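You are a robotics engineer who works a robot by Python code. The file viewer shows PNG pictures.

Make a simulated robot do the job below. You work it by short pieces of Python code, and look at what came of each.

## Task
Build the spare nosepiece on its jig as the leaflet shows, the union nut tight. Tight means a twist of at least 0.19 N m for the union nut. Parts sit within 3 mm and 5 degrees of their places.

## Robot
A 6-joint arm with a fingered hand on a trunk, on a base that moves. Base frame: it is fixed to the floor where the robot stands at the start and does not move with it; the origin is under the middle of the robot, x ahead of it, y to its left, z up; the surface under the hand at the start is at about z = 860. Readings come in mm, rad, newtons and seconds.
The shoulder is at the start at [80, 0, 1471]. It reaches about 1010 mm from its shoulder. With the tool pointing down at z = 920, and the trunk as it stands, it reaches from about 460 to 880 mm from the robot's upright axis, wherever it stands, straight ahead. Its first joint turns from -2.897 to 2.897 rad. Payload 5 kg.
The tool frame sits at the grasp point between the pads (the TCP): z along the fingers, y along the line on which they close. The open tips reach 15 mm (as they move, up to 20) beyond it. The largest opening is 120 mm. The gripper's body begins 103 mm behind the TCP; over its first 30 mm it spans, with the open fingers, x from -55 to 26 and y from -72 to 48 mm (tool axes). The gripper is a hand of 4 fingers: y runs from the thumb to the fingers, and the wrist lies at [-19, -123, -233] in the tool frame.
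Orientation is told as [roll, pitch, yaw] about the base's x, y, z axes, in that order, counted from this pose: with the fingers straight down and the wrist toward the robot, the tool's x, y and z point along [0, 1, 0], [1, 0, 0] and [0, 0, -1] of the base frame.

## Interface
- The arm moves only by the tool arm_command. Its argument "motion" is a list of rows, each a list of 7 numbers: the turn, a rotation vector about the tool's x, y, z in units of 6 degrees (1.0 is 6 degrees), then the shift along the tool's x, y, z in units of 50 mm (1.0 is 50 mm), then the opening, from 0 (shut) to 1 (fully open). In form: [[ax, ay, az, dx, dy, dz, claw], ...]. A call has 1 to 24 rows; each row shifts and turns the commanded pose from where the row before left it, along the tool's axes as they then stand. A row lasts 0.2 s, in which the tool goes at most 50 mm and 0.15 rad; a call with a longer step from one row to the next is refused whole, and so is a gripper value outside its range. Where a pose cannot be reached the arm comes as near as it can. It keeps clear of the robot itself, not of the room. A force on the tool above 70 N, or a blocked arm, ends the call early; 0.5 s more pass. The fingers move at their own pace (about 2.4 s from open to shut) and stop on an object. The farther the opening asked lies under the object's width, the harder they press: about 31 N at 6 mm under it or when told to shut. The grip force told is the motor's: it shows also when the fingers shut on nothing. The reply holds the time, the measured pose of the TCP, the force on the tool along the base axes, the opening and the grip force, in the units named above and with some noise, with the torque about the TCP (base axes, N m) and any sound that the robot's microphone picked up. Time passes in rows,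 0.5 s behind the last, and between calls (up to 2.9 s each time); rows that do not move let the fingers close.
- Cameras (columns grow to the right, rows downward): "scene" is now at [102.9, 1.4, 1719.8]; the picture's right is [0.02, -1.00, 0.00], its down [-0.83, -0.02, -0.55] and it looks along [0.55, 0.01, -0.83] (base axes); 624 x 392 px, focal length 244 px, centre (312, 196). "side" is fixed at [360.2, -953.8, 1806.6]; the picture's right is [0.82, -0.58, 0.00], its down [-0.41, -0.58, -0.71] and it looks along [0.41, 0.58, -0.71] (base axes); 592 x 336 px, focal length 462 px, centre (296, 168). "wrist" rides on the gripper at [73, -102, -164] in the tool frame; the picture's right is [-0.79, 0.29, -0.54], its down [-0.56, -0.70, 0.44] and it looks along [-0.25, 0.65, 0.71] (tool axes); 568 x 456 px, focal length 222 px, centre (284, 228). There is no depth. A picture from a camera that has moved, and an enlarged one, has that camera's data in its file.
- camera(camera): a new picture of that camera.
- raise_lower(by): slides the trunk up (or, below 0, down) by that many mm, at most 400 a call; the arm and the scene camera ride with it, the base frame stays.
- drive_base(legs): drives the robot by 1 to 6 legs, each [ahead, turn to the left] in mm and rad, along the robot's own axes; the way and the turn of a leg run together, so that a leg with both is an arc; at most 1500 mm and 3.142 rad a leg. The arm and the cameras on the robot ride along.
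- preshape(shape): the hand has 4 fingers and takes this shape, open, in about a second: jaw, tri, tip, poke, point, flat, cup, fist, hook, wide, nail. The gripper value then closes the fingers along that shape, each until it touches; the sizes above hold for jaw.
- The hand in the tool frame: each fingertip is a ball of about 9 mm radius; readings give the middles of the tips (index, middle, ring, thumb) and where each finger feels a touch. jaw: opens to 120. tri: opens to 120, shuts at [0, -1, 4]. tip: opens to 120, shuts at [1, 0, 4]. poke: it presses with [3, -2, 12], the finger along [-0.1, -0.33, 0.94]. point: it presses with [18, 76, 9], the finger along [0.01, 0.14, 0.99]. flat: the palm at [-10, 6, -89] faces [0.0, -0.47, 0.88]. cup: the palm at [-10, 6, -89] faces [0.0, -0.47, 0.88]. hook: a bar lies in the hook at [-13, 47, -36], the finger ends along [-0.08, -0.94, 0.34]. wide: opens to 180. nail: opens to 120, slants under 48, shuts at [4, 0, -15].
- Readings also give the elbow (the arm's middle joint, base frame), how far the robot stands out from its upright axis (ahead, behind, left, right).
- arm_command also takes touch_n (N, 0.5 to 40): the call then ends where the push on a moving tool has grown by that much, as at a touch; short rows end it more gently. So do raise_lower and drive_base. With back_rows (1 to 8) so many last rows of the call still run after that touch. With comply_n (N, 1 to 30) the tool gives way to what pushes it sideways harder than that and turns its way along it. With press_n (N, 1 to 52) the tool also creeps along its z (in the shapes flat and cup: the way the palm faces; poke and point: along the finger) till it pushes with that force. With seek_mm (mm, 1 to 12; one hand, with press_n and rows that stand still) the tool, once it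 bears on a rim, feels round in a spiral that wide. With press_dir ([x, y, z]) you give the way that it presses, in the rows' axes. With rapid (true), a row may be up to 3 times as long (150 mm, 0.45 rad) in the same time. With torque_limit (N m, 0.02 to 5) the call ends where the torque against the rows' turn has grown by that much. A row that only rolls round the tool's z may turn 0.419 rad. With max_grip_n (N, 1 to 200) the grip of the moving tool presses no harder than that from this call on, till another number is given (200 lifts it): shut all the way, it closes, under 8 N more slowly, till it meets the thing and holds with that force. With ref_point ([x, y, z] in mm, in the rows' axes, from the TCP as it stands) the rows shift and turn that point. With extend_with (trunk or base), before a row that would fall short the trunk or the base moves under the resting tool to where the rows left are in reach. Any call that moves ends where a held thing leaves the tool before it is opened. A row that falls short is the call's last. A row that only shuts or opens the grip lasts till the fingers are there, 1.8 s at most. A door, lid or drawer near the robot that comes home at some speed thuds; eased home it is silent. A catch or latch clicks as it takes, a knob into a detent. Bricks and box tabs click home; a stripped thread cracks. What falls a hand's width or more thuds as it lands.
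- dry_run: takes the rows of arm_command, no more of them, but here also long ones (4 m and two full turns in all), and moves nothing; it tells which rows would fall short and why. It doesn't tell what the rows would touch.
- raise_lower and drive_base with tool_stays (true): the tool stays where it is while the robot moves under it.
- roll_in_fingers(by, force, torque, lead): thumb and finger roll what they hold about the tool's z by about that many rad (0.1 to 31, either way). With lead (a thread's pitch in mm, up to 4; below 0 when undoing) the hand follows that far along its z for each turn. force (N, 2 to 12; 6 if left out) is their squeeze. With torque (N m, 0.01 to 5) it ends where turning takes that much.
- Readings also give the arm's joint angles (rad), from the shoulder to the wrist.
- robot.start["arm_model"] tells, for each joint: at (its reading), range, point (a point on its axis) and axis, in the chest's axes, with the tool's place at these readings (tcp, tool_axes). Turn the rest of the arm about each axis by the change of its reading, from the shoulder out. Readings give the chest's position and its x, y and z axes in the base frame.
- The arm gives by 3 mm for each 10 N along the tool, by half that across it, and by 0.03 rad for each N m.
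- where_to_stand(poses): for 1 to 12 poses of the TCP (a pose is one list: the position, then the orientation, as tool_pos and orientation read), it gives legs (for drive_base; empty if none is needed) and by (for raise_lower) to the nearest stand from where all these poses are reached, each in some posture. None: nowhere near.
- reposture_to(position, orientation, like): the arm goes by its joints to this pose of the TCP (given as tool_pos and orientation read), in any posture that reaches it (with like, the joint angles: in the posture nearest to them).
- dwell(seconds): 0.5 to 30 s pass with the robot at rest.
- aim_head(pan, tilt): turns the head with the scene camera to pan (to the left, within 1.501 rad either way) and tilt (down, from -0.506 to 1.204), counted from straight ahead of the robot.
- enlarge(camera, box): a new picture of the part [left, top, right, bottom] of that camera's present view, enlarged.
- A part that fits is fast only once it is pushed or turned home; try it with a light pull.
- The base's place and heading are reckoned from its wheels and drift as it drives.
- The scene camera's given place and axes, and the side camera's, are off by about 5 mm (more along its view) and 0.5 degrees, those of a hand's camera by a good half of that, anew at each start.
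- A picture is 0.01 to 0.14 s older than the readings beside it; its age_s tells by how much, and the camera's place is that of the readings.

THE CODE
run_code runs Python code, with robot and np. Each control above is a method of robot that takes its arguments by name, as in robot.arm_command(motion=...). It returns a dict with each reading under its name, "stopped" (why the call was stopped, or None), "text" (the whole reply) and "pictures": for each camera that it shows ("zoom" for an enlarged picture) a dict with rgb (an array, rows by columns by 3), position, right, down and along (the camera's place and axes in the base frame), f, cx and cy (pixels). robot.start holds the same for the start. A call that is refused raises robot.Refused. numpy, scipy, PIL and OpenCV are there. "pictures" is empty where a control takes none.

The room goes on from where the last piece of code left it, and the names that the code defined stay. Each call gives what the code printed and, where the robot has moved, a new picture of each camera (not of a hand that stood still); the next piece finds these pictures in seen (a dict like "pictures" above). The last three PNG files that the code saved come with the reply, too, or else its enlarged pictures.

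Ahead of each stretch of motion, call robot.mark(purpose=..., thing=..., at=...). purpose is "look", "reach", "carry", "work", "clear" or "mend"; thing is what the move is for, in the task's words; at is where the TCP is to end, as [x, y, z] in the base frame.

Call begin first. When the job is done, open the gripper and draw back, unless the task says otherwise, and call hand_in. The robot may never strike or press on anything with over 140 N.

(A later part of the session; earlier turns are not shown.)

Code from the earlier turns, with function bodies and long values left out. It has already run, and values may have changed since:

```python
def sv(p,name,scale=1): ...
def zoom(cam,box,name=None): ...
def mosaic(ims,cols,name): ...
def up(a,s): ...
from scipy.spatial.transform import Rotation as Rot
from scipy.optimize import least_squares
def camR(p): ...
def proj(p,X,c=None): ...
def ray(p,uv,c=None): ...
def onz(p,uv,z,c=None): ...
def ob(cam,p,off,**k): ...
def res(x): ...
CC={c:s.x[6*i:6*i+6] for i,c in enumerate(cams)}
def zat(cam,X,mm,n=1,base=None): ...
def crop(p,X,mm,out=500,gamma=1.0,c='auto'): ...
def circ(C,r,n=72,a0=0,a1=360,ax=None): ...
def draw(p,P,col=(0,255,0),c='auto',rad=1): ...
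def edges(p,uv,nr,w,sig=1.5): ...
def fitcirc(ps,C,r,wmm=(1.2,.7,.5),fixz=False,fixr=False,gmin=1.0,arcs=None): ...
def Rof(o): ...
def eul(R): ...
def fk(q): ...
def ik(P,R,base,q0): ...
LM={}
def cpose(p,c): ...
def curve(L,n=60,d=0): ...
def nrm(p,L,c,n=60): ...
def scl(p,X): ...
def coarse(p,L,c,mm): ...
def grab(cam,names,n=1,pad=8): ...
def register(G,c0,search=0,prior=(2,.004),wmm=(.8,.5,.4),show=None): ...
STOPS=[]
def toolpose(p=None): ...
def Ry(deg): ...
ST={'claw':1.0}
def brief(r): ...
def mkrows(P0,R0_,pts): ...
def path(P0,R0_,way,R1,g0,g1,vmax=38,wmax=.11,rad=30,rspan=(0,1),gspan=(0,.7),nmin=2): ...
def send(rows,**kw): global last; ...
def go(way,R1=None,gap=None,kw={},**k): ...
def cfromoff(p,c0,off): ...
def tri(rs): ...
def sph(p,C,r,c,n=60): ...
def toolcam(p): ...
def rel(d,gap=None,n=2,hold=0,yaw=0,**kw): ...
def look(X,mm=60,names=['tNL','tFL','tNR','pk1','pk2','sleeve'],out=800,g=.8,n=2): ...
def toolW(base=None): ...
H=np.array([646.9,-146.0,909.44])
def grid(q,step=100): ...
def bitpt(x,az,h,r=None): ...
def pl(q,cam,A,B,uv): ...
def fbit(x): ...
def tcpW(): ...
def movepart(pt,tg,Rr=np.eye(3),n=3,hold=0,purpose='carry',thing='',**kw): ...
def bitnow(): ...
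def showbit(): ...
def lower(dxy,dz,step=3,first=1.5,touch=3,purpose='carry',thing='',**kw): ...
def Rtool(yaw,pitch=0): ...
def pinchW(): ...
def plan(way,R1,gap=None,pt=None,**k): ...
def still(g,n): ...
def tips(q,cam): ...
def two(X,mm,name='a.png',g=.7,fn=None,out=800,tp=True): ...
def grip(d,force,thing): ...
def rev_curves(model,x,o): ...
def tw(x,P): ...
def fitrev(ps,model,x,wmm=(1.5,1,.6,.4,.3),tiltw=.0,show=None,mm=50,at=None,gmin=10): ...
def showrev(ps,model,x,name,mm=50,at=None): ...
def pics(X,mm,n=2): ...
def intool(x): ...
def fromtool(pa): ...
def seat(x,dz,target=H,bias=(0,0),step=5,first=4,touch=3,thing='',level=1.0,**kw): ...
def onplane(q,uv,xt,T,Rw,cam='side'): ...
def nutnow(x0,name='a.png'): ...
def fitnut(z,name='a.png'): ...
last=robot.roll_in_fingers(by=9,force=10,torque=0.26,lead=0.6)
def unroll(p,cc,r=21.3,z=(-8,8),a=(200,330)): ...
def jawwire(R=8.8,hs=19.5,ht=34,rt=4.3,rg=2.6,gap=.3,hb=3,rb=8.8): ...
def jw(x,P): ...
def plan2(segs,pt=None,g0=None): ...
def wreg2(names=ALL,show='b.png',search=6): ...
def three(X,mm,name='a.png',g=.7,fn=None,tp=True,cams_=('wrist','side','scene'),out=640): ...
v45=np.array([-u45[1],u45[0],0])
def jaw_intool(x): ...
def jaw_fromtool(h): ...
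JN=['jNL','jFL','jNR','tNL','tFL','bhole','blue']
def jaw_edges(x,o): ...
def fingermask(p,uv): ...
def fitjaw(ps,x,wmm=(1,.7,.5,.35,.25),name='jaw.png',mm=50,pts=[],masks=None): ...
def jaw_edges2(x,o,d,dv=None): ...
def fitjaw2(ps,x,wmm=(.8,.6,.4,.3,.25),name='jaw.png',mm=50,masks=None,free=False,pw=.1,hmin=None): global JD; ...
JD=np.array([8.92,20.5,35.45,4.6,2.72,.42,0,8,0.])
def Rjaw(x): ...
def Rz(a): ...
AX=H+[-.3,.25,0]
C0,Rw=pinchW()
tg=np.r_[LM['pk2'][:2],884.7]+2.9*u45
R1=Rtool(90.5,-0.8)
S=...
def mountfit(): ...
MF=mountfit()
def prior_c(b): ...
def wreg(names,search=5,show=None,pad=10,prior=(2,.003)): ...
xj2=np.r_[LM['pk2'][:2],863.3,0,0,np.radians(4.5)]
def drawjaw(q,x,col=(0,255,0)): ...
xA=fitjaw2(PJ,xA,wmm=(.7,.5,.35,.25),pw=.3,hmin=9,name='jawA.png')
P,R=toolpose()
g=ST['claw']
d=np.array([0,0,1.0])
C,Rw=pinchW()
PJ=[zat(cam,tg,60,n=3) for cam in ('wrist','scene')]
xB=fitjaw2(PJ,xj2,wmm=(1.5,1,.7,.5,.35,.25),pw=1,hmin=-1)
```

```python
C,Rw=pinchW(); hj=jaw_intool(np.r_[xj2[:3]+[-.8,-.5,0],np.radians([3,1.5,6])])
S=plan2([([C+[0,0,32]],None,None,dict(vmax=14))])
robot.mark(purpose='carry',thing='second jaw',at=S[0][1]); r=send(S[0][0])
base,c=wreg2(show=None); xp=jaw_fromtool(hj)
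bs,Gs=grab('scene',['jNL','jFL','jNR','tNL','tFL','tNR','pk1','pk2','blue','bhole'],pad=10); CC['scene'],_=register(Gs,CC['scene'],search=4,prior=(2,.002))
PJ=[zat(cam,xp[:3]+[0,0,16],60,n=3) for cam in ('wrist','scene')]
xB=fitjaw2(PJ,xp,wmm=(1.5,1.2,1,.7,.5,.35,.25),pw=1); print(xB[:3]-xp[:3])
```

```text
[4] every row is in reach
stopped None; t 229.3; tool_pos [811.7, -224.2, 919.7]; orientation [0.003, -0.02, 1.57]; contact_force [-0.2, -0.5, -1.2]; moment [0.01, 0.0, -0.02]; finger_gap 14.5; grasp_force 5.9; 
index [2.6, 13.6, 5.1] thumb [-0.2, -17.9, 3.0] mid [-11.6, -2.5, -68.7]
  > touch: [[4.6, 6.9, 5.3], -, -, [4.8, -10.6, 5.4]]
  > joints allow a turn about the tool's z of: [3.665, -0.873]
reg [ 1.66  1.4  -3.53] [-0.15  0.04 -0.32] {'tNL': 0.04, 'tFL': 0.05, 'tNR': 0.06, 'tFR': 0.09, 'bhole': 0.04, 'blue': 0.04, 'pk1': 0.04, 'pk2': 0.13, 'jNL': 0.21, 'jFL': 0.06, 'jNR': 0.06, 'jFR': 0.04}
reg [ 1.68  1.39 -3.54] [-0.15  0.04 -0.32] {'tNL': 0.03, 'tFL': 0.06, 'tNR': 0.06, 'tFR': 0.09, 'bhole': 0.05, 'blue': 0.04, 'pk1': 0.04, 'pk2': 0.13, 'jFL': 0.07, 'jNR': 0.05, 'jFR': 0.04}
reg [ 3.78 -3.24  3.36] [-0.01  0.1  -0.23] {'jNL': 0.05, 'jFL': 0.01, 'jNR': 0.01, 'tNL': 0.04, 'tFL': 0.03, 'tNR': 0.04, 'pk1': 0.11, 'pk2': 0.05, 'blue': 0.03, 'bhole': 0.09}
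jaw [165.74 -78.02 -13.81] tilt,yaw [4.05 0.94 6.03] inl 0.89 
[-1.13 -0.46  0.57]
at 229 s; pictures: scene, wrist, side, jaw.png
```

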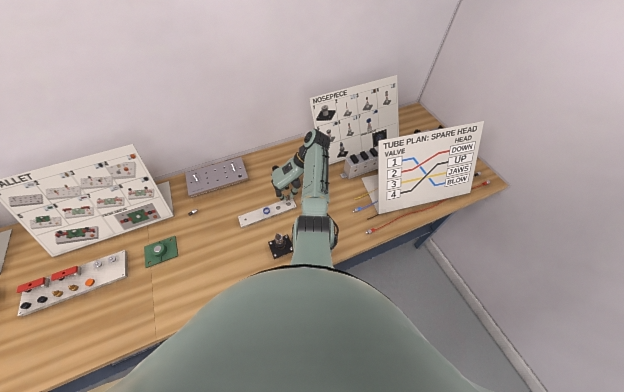

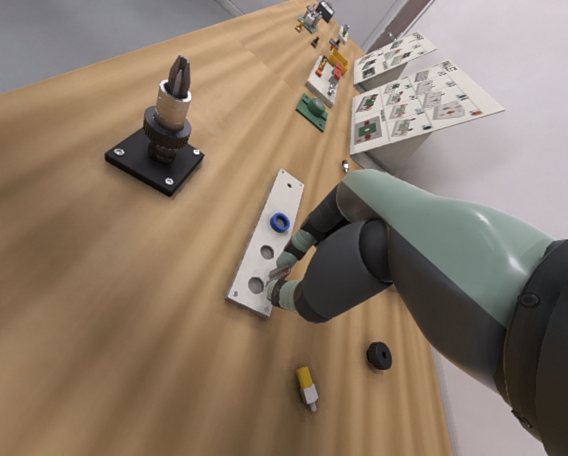

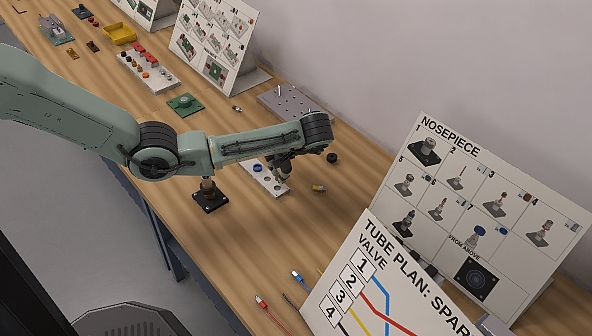

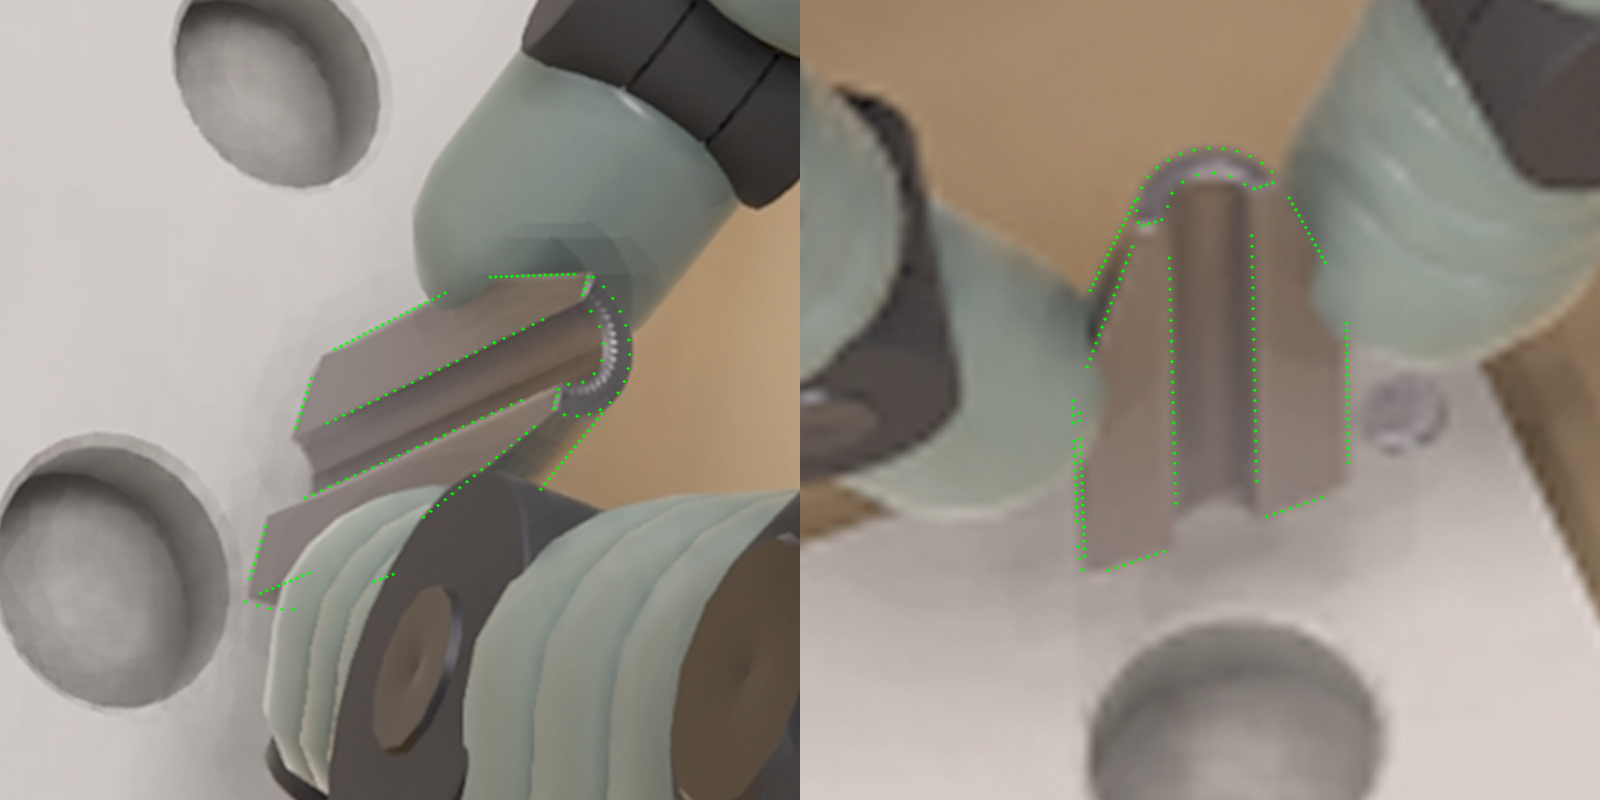

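```python
hj=jaw_intool(xB); B0=xB[:3]; R1=Rz(-86)@hj[1].T; print(np.degrees(eul(R1)))
top=AX-6.5*v45+[0,0,48]
S=plan2([([[B0[0]-35,B0[1]+12,945],[top[0]+45,top[1]-22,H[2]+78],top-3*v45+[0,0,28],top],R1,None,dict(vmax=30,rad=22,rspan=(0,.85),wmax=.145))],pt=hj[0])
robot.mark(purpose='carry',thing='second jaw',at=S[0][1]); r=send(S[0][0])
base,c=wreg2(JN,show=None); xp=jaw_fromtool(hj); print(xp[:3]-AX,np.degrees(xp[3:]))
PJ=pics(xp[:3]+[0,0,14],65,n=3); xq=fitjaw2(PJ,xp,wmm=(.7,.5,.35,.25),pw=3,mm=60); print(xq[:3]-AX)
```

```text
[-0.88  2.96 -1.78]
[20] every row is in reach
stopped None; t 233.7; tool_pos [642.6, -160.5, 983.6]; orientation [-0.013, 0.06, -0.032]; contact_force [0.5, -0.1, -0.2]; moment [-0.01, 0.03, -0.01]; finger_gap 14.5; grasp_force 6.1; 
index [2.6, 13.6, 5.1] thumb [-0.2, -17.9, 3.0] mid [-11.6, -2.5, -68.7]
  > touch: [[3.7, 6.0, 5.2], -, -, [4.2, -11.3, 4.9]]
  > joints allow a turn about the tool's z of: [1.047, -1.047]
reg [-3.61 -4.46 -3.16] [ 0.08  0.28 -0.25] {'jNL': 0.08, 'jFL': 0.07, 'jNR': 0.08, 'tNL': 0.02, 'tFL': 0.05, 'bhole': 0.05, 'blue': 0.04}
reg [-3.66 -4.46 -3.17] [ 0.08  0.29 -0.26] {'jNL': 0.07, 'jFL': 0.07, 'jNR': 0.08, 'tNL': 0.02, 'tFL': 0.05, 'bhole': 0.05, 'blue': 0.04}
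[-0.33 -8.77 48.38] [ -0.01   0.19 -85.91]
jaw [-0.66 -8.26 48.78] tilt,yaw [  0.13  -0.15 -86.86] inl 0.76 
[-0.36 -8.51 48.78]
at 234 s; pictures: scene, wrist, side, jaw.png
```

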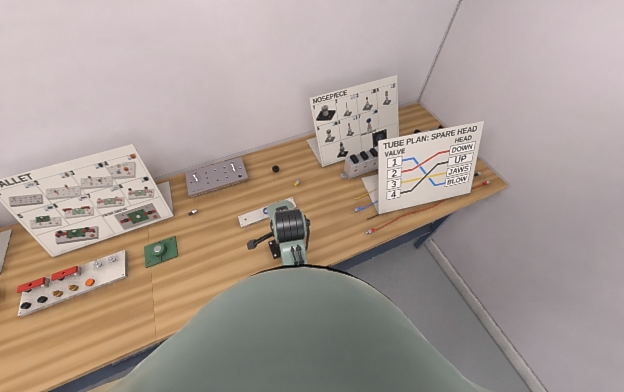

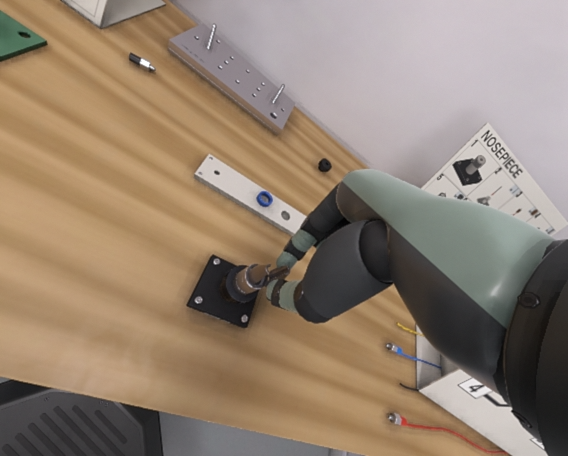

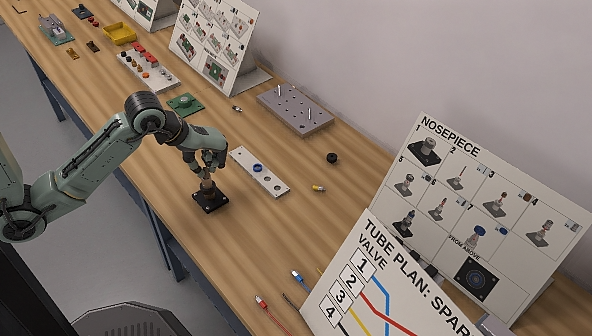

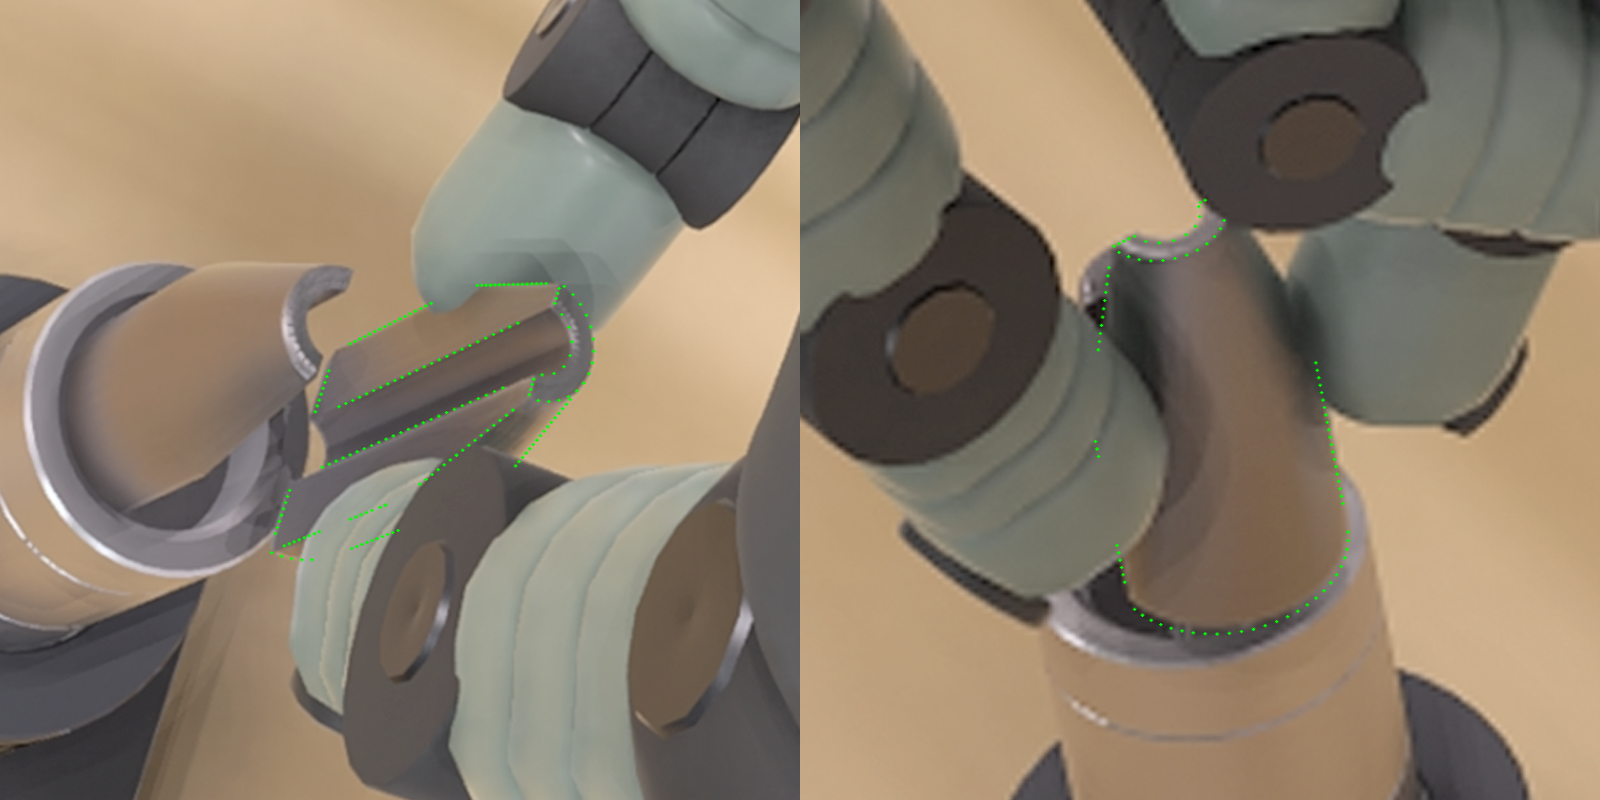

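```python
xm=(xp+xq)/2; hj=jaw_intool(xm)
r=movepart(xm[:3],AX+[.15,-.6,45],np.eye(3),n=3,thing='second jaw')
base,c=wreg2(JN,show=None); xp=jaw_fromtool(hj); print(xp[:3]-AX,np.degrees(xp[3:]))
PJ=pics(xp[:3]+[0,0,14],65,n=3); xq=fitjaw2(PJ,xp,wmm=(.5,.35,.25),pw=5,mm=55); print(xq[:3]-AX)
```

```text
tcp shift [ 0.5   8.04 -3.58]
stopped None; t 234.7; tool_pos [642.6, -151.2, 980.4]; orientation [-0.013, 0.06, -0.032]; contact_force [-0.1, 0.1, -0.3]; moment [-0.03, 0.0, -0.02]; finger_gap 14.5; grasp_force 5.8; 
index [2.6, 13.6, 5.1] thumb [-0.2, -17.9, 3.0] mid [-11.6, -2.5, -68.7]
  > touch: [[4.6, 6.0, 5.1], -, -, [3.8, -11.2, 5.8]]
  > joints allow a turn about the tool's z of: [1.047, -1.047]
reg [-3.8  -4.09 -2.26] [ 0.17  0.21 -0.16] {'jNL': 0.06, 'jFL': 0.07, 'jNR': 0.09, 'tNL': 0.02, 'tFL': 0.05, 'bhole': 0.06, 'blue': 0.05}
reg [-3.85 -4.05 -2.26] [ 0.17  0.22 -0.16] {'jNL': 0.06, 'jFL': 0.07, 'jNR': 0.08, 'tNL': 0.02, 'tFL': 0.05, 'bhole': 0.06, 'blue': 0.05}
[-0.06 -0.66 44.55] [  0.11   0.09 -86.36]
jaw [-0.34 -0.26 44.87] tilt,yaw [  0.14  -0.24 -86.34] inl 0.73 
[-0.04 -0.51 44.87]
at 235 s; pictures: scene, wrist, side, jaw.png
```

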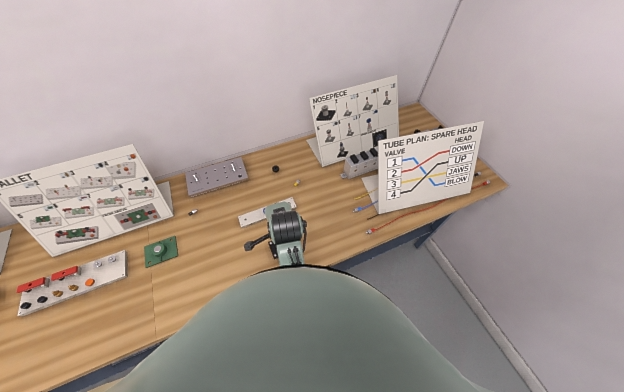

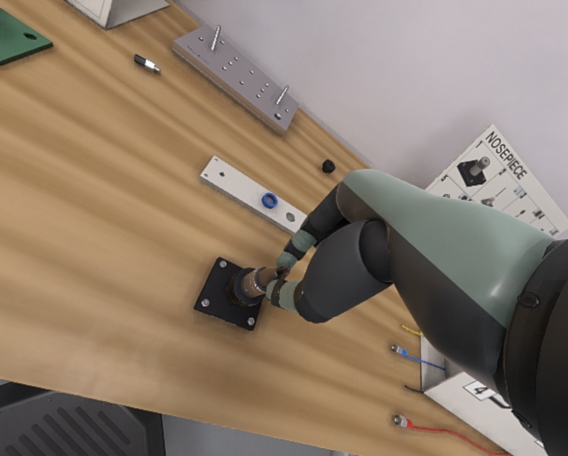

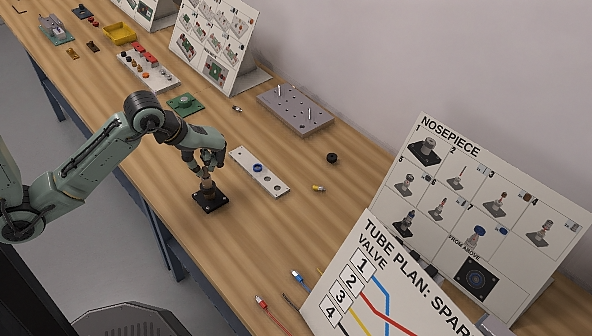

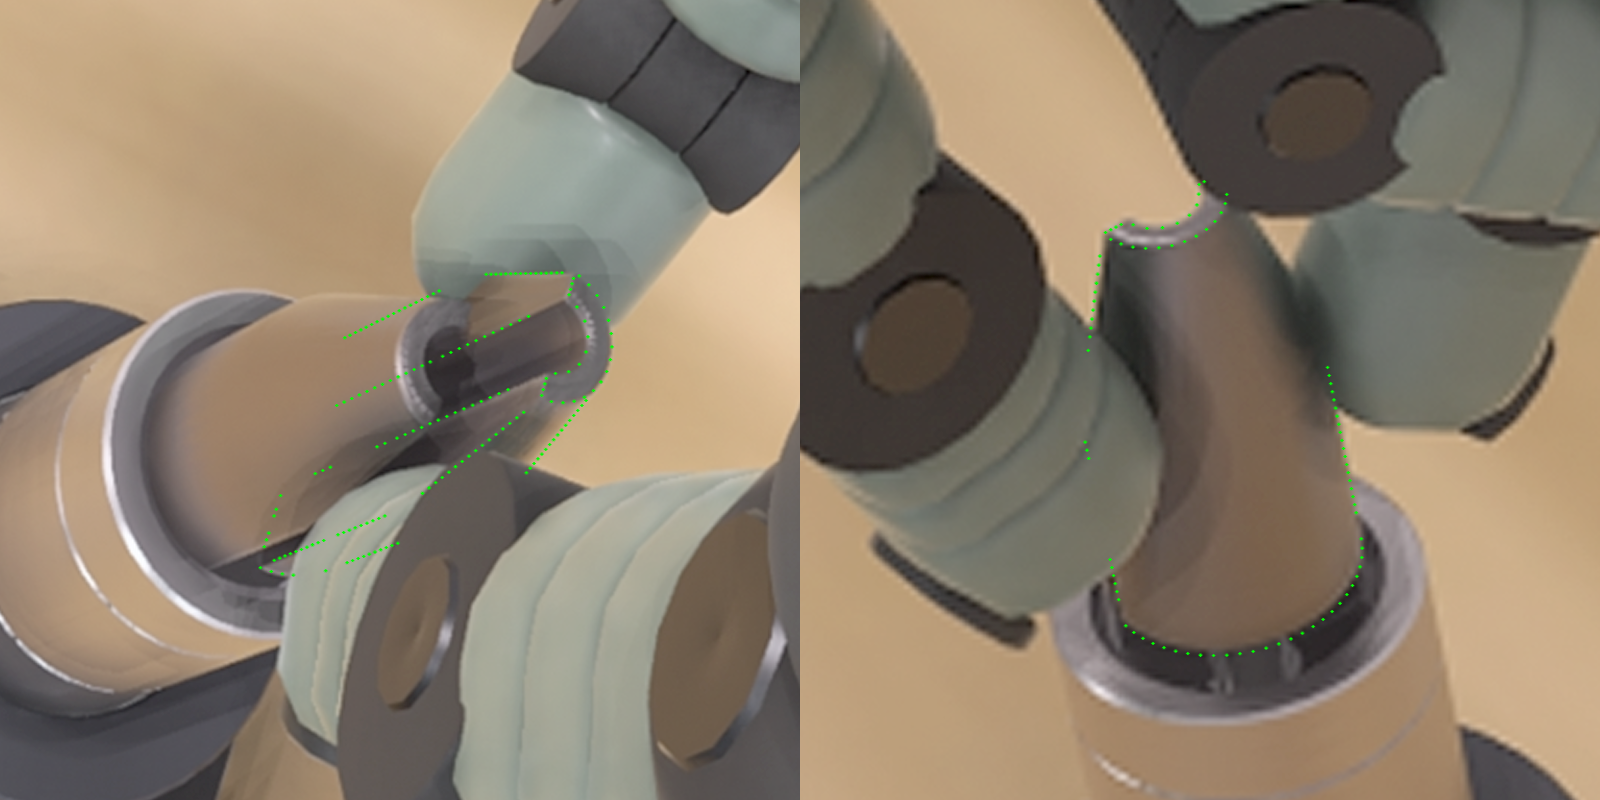

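```python
hj=jaw_intool((xp+xq)/2)
r=lower([.1,.2],12.5,step=1.3,first=1,touch=2,thing='second jaw')
base,c=wreg2(JN,show=None); xp=jaw_fromtool(hj); print(xp[:3]-AX,np.degrees(xp[3:]))
PJ=pics(xp[:3]+[0,0,14],65,n=3); xq=fitjaw2(PJ,xp,wmm=(.7,.5,.35,.25),pw=5,mm=55,hmin=9); print(xq[:3]-AX)
```

```text
stopped stopped in row 10: the force on the tool changed by as much as was asked; the commanded pose now lies on the row's line, as far along as the tool got; t 237.6; tool_pos [641.3, -152.9, 969.6]; orientation [-0.011, 0.06, -0.032]; contact_force [0.1, -0.6, 1.3]; moment [0.02, -0.02, 0.01]; finger_gap 14.4; grasp_force 5.6; 
index [2.6, 13.6, 5.1] thumb [-0.2, -17.9, 3.0] mid [-11.6, -2.5, -68.7]
  > touch: [[3.6, 6.6, 5.2], -, -, [3.9, -10.4, 4.5]]
  > joints allow a turn about the tool's z of: [1.222, -1.047]
  > stopped in row 10: the force on the tool changed by as much as was asked; the commanded pose now lies on the row's line, as far along as the tool got
reg [-4.26 -3.55 -3.44] [ 0.05  0.26 -0.23] {'jNL': 0.07, 'jFL': 0.07, 'jNR': 0.08, 'tNL': 0.03, 'tFL': 0.04, 'bhole': 0.07, 'blue': 0.06}
reg [-4.32 -3.52 -3.44] [ 0.06  0.27 -0.23] {'jNL': 0.07, 'jFL': 0.06, 'jNR': 0.08, 'tNL': 0.03, 'tFL': 0.06, 'bhole': 0.07, 'blue': 0.07}
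[-0.01 -0.59 33.95] [  0.12  -0.13 -86.35]
jaw [-0.   -0.24 34.35] tilt,yaw [ -0.43  -0.98 -86.64] inl 0.83 
[ 0.3  -0.49 34.35]
at 238 s; pictures: scene, wrist, side, jaw.png
```

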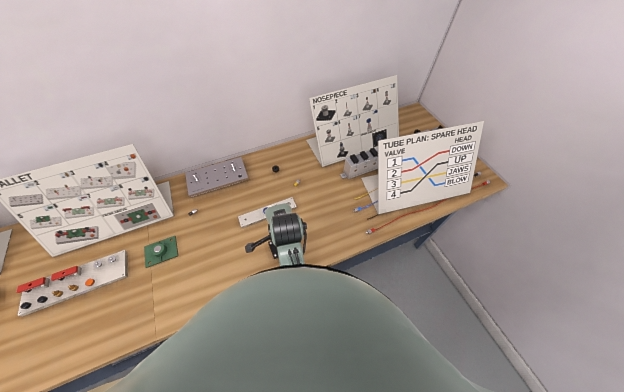

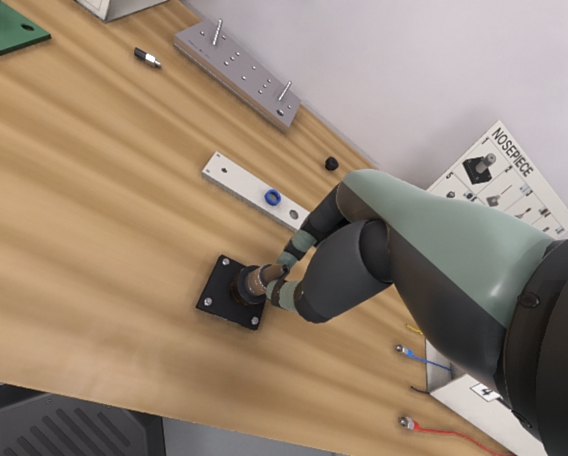

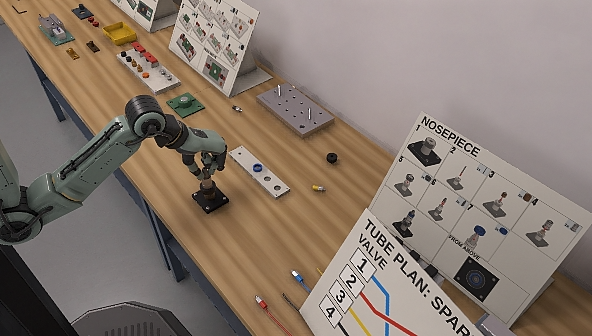

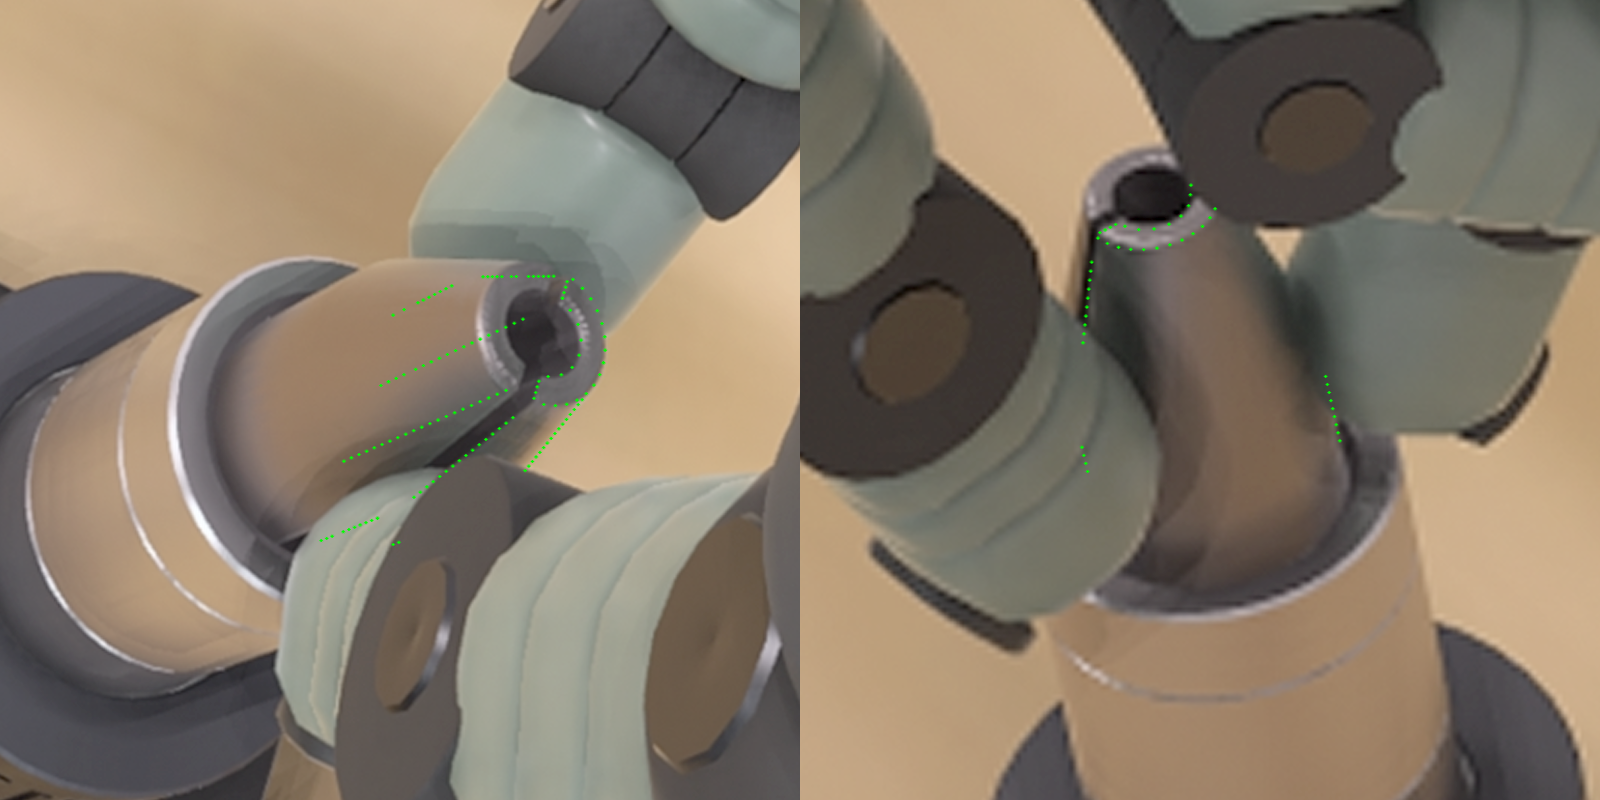

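```python
C0,Rw=pinchW(); tg=np.r_[LM['blue'][:2],883.0]; R1=Rtool(3,0.3)
S=plan2([([C0+[0,0,36]],None,40,dict(vmax=22)),([[C0[0]+70,C0[1]+6,C0[2]+34],tg+[-5,0,55],tg+[0,0,18]],R1,40,dict(vmax=36,rad=40))],g0=40)
robot.mark(purpose='clear',thing='second jaw',at=S[0][1]); r=send(still(40,3)+S[0][0])
robot.mark(purpose='reach',thing='blue ring',at=S[1][1])
if not r['stopped']: r=send(S[1][0])
TB=['tNL','tFL','tNR','tFR','bhole','pk1','pk2','jFL','jFR']
base,c=wreg2(TB,show=None); C,Rw=pinchW(); print('pinch err',C-tg,np.degrees(eul(Rw)))
Q=two(tg+[0,0,5],80,name='ring.png',fn=lambda q:draw(q,curve(LM['blue'],36)))
sv(crop(zat('side',AX+[0,0,40],90,n=2),AX+[0,0,40],90,800,.7),'jig.png')
```

```text
[3, 9] every row is in reach
stopped None; t 240.3; tool_pos [641.5, -153.5, 1005.6]; orientation [-0.011, 0.058, -0.029]; contact_force [0.4, 0.2, 0.2]; moment [-0.05, -0.02, -0.02]; finger_gap 41.4; grasp_force 0.0; 
index [0.0, 28.8, 4.5] thumb [0.4, -29.3, 2.6] mid [-10.3, -3.5, -56.0]
  > joints allow a turn about the tool's z of: [1.047, -0.873]
stopped None; t 242.6; tool_pos [801.4, -132.3, 907.1]; orientation [-0.001, 0.014, 0.05]; contact_force [0.0, -0.7, -0.3]; moment [0.01, 0.01, -0.02]; finger_gap 41.4; grasp_force 0.1; 
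index [0.0, 28.8, 4.5] thumb [0.4, -29.3, 2.6] mid [-10.3, -3.5, -56.0]
  > joints allow a turn about the tool's z of: [1.92, -2.967]
reg [-2.91 -4.72 -3.41] [ 0.02  0.18 -0.32] {'tNL': 0.02, 'tFL': 0.02, 'tNR': 0.03, 'tFR': None, 'bhole': 0.08, 'pk1': 0.14, 'pk2': 0.05}
reg [-2.92 -4.76 -3.42] [ 0.01  0.19 -0.31] {'tNL': 0.02, 'tFL': 0.02, 'tNR': 0.03, 'bhole': 0.09}
pinch err [-0.49 -0.71 18.37] [-0.21  0.7   3.04]
at 243 s; pictures: scene, wrist, side, ring.png, jig.png
```

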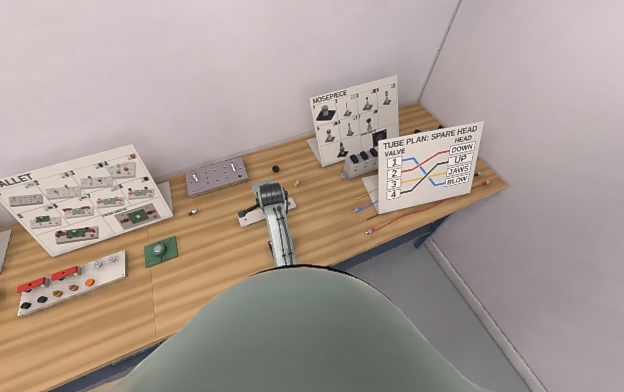

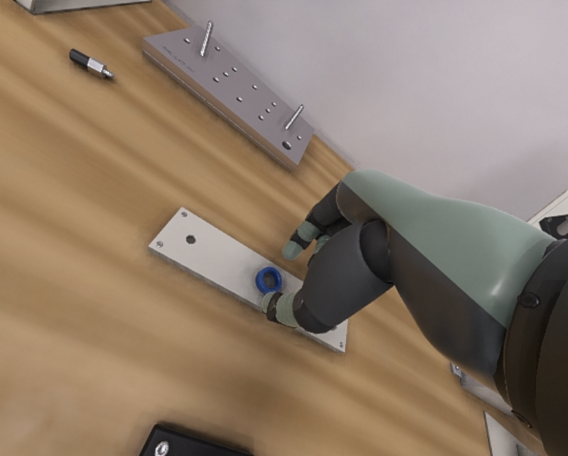

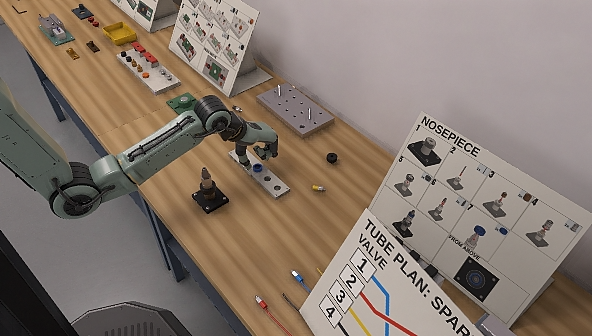

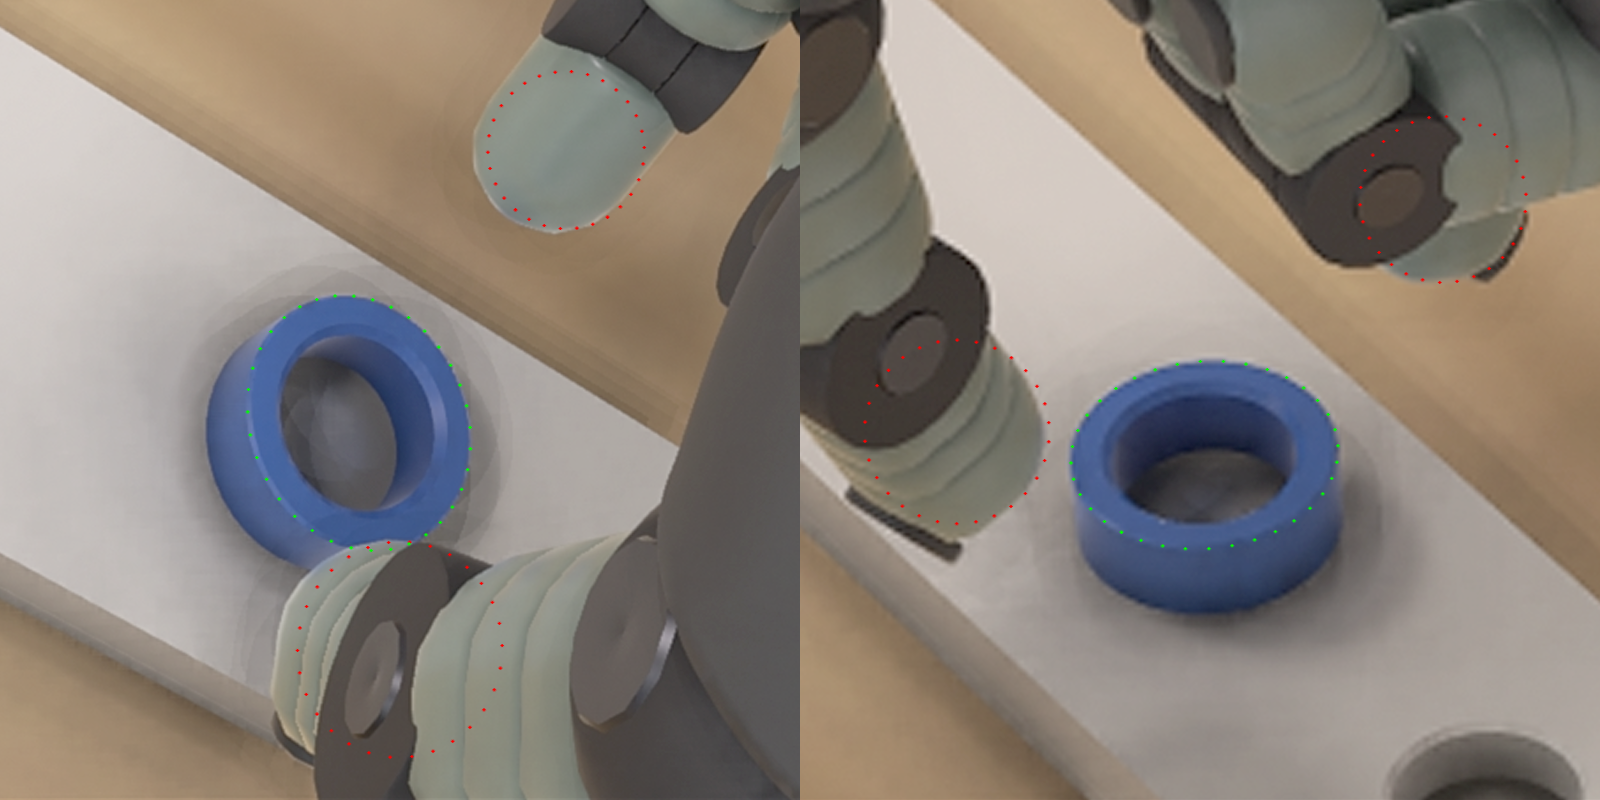

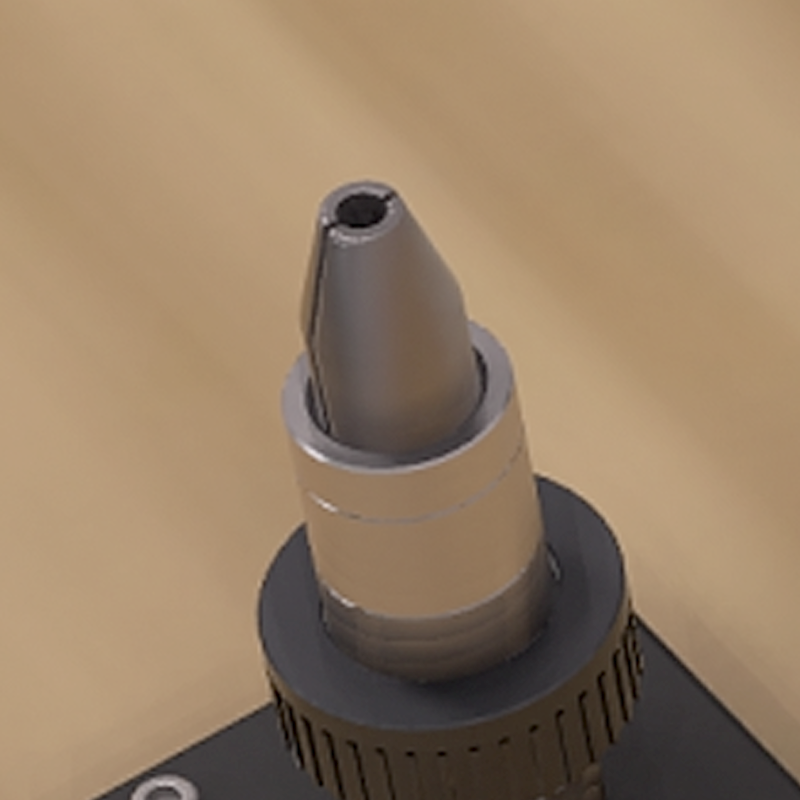

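```python
tg=np.r_[LM['blue'][:2],882.2]+[-1.5,0,0]
r=lower([-1.0,.5],19.4,step=3.5,first=2,touch=2.5,purpose='reach',thing='blue ring')
base,c=wreg2(TB,show=None); C,Rw=pinchW(); print('pinch err',C-tg,np.degrees(eul(Rw)))
if not r['stopped'] and abs(C[2]-tg[2])<.9:
    r=grip([0,0,0],7,'blue ring'); base,c=wreg2(TB,show=None)
Q=two(tg,65,name='ring.png',fn=lambda q:draw(q,curve(LM['blue'],36)))
```

```text
stopped None; t 244.1; tool_pos [799.6, -130.4, 885.8]; orientation [-0.003, 0.012, 0.052]; contact_force [0.7, -0.1, 0.3]; moment [0.05, 0.03, -0.02]; finger_gap 41.4; grasp_force 0.0; 
index [0.0, 28.8, 4.5] thumb [0.4, -29.3, 2.6] mid [-10.3, -3.5, -56.0]
  > joints allow a turn about the tool's z of: [2.094, -2.618]
reg [-2.93 -4.04 -2.82] [ 0.    0.15 -0.21] {'tNL': 0.03, 'tFL': 0.03, 'tNR': 0.05, 'tFR': 0.06, 'bhole': 0.08, 'pk1': 0.24, 'pk2': 0.06}
reg [-2.95 -4.04 -2.83] [-0.01  0.15 -0.2 ] {'tNL': 0.03, 'tFL': 0.03, 'tNR': 0.04, 'bhole': 0.08}
pinch err [-0.75  1.48 -1.3 ] [-0.22  0.65  3.05]
at 244 s; pictures: scene, wrist, side, ring.png
```

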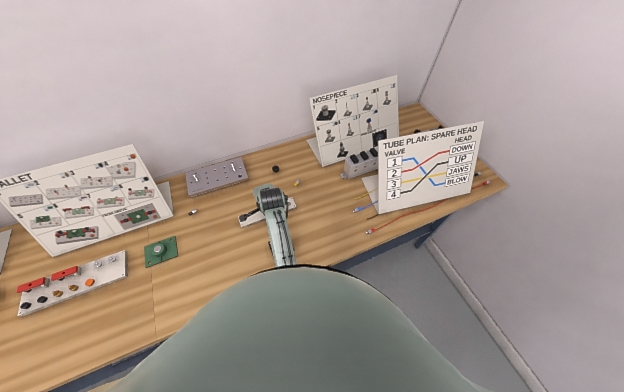

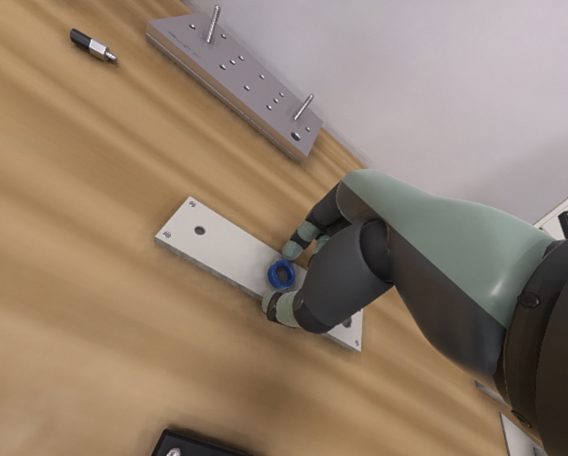

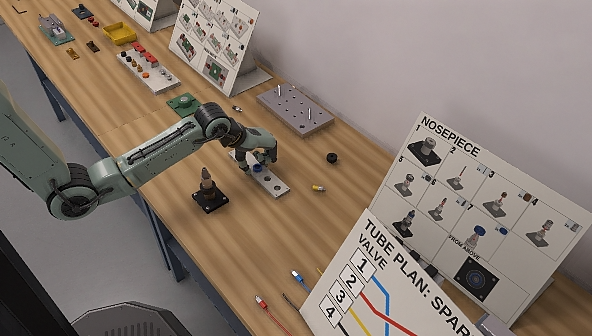

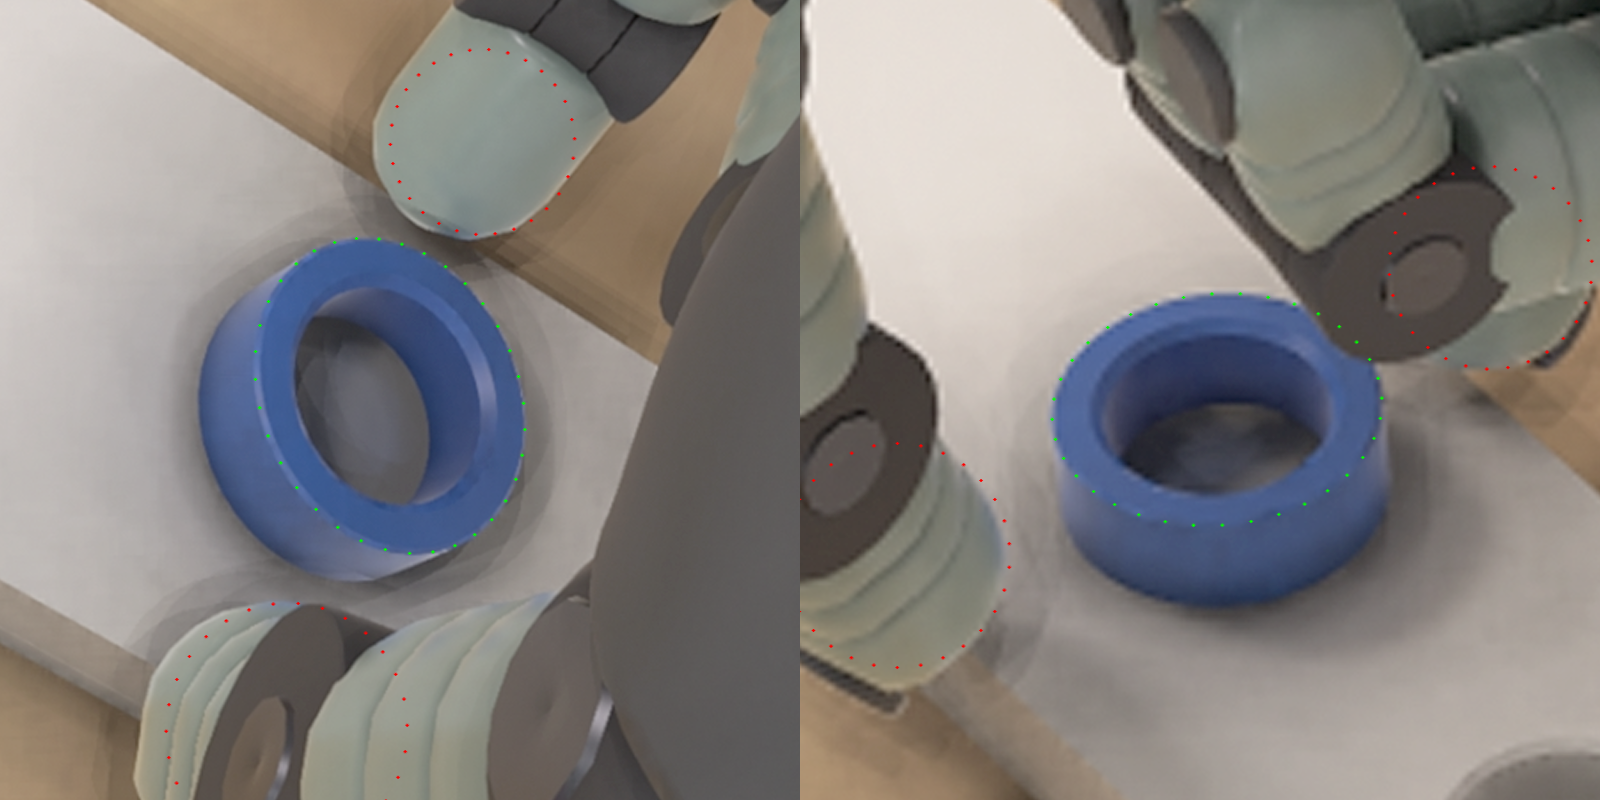

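```python
P,R=toolpose(); g=ST['claw']; d=np.array([.4,-1.6,1.5]); robot.mark(purpose='reach',thing='blue ring',at=(P+d).tolist())
r=send([[0,0,0,*(R.T@d/50),g],[0,0,0,0,0,0,g]]+still(0,3),max_grip_n=7)
base,c=wreg2(['tNL','tFL','tNR','bhole','pk2'],show=None); C,Rw=pinchW(); print('pinch err',C-tg,np.degrees(eul(Rw)))
RING=[('far',13.1,10),('near',13.4,9.7),('far',9.23,9.0),('full',10.2,10),('side',13.4,1,9),('near',13.4,.4)]
Q=two(tg,65,name='ring0.png',fn=lambda q:draw(q,curve(LM['blue'],36)))
xr=fitrev(pics(tg,55),RING,[*(C[:2]+[-.5,0]),870.6,0,0],wmm=(3,2,1.5,1,.6,.4,.3),show='ring.png',mm=55,at=tg)
```

```text
stopped None; t 246.6; tool_pos [799.8, -132.2, 887.7]; orientation [-0.003, 0.012, 0.052]; contact_force [1.0, 0.3, 1.9]; moment [0.05, 0.05, 0.01]; finger_gap 23.7; grasp_force 5.7; 
index [2.0, 16.9, 4.6] thumb [-0.1, -22.0, 2.4] mid [-11.2, -3.7, -66.9]
  > mean force: [-0.02, -0.1, 0.33]
  > touch: [[1.0, 11.1, 6.7], -, -, [0.9, -15.6, 8.2]]
  > joints allow a turn about the tool's z of: [2.094, -2.793]
reg [-3.92 -3.62 -1.74] [ 0.03  0.14 -0.23] {'tNL': 0.02, 'tFL': 0.02, 'tNR': 0.03, 'bhole': 0.08, 'pk2': 0.08}
reg [-3.91 -3.65 -1.73] [ 0.02  0.14 -0.23] {'tNL': 0.02, 'tFL': 0.02, 'tNR': 0.04, 'bhole': 0.09, 'pk2': 0.08}
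pinch err [ 0.39 -1.05  1.18] [-0.26  0.59  3.05]
fit [ 804.38 -130.3   870.97] tilt [ 0.65 -0.46] inliers 0.86
at 247 s; pictures: scene, wrist, side, ring0.png, ring.png
```

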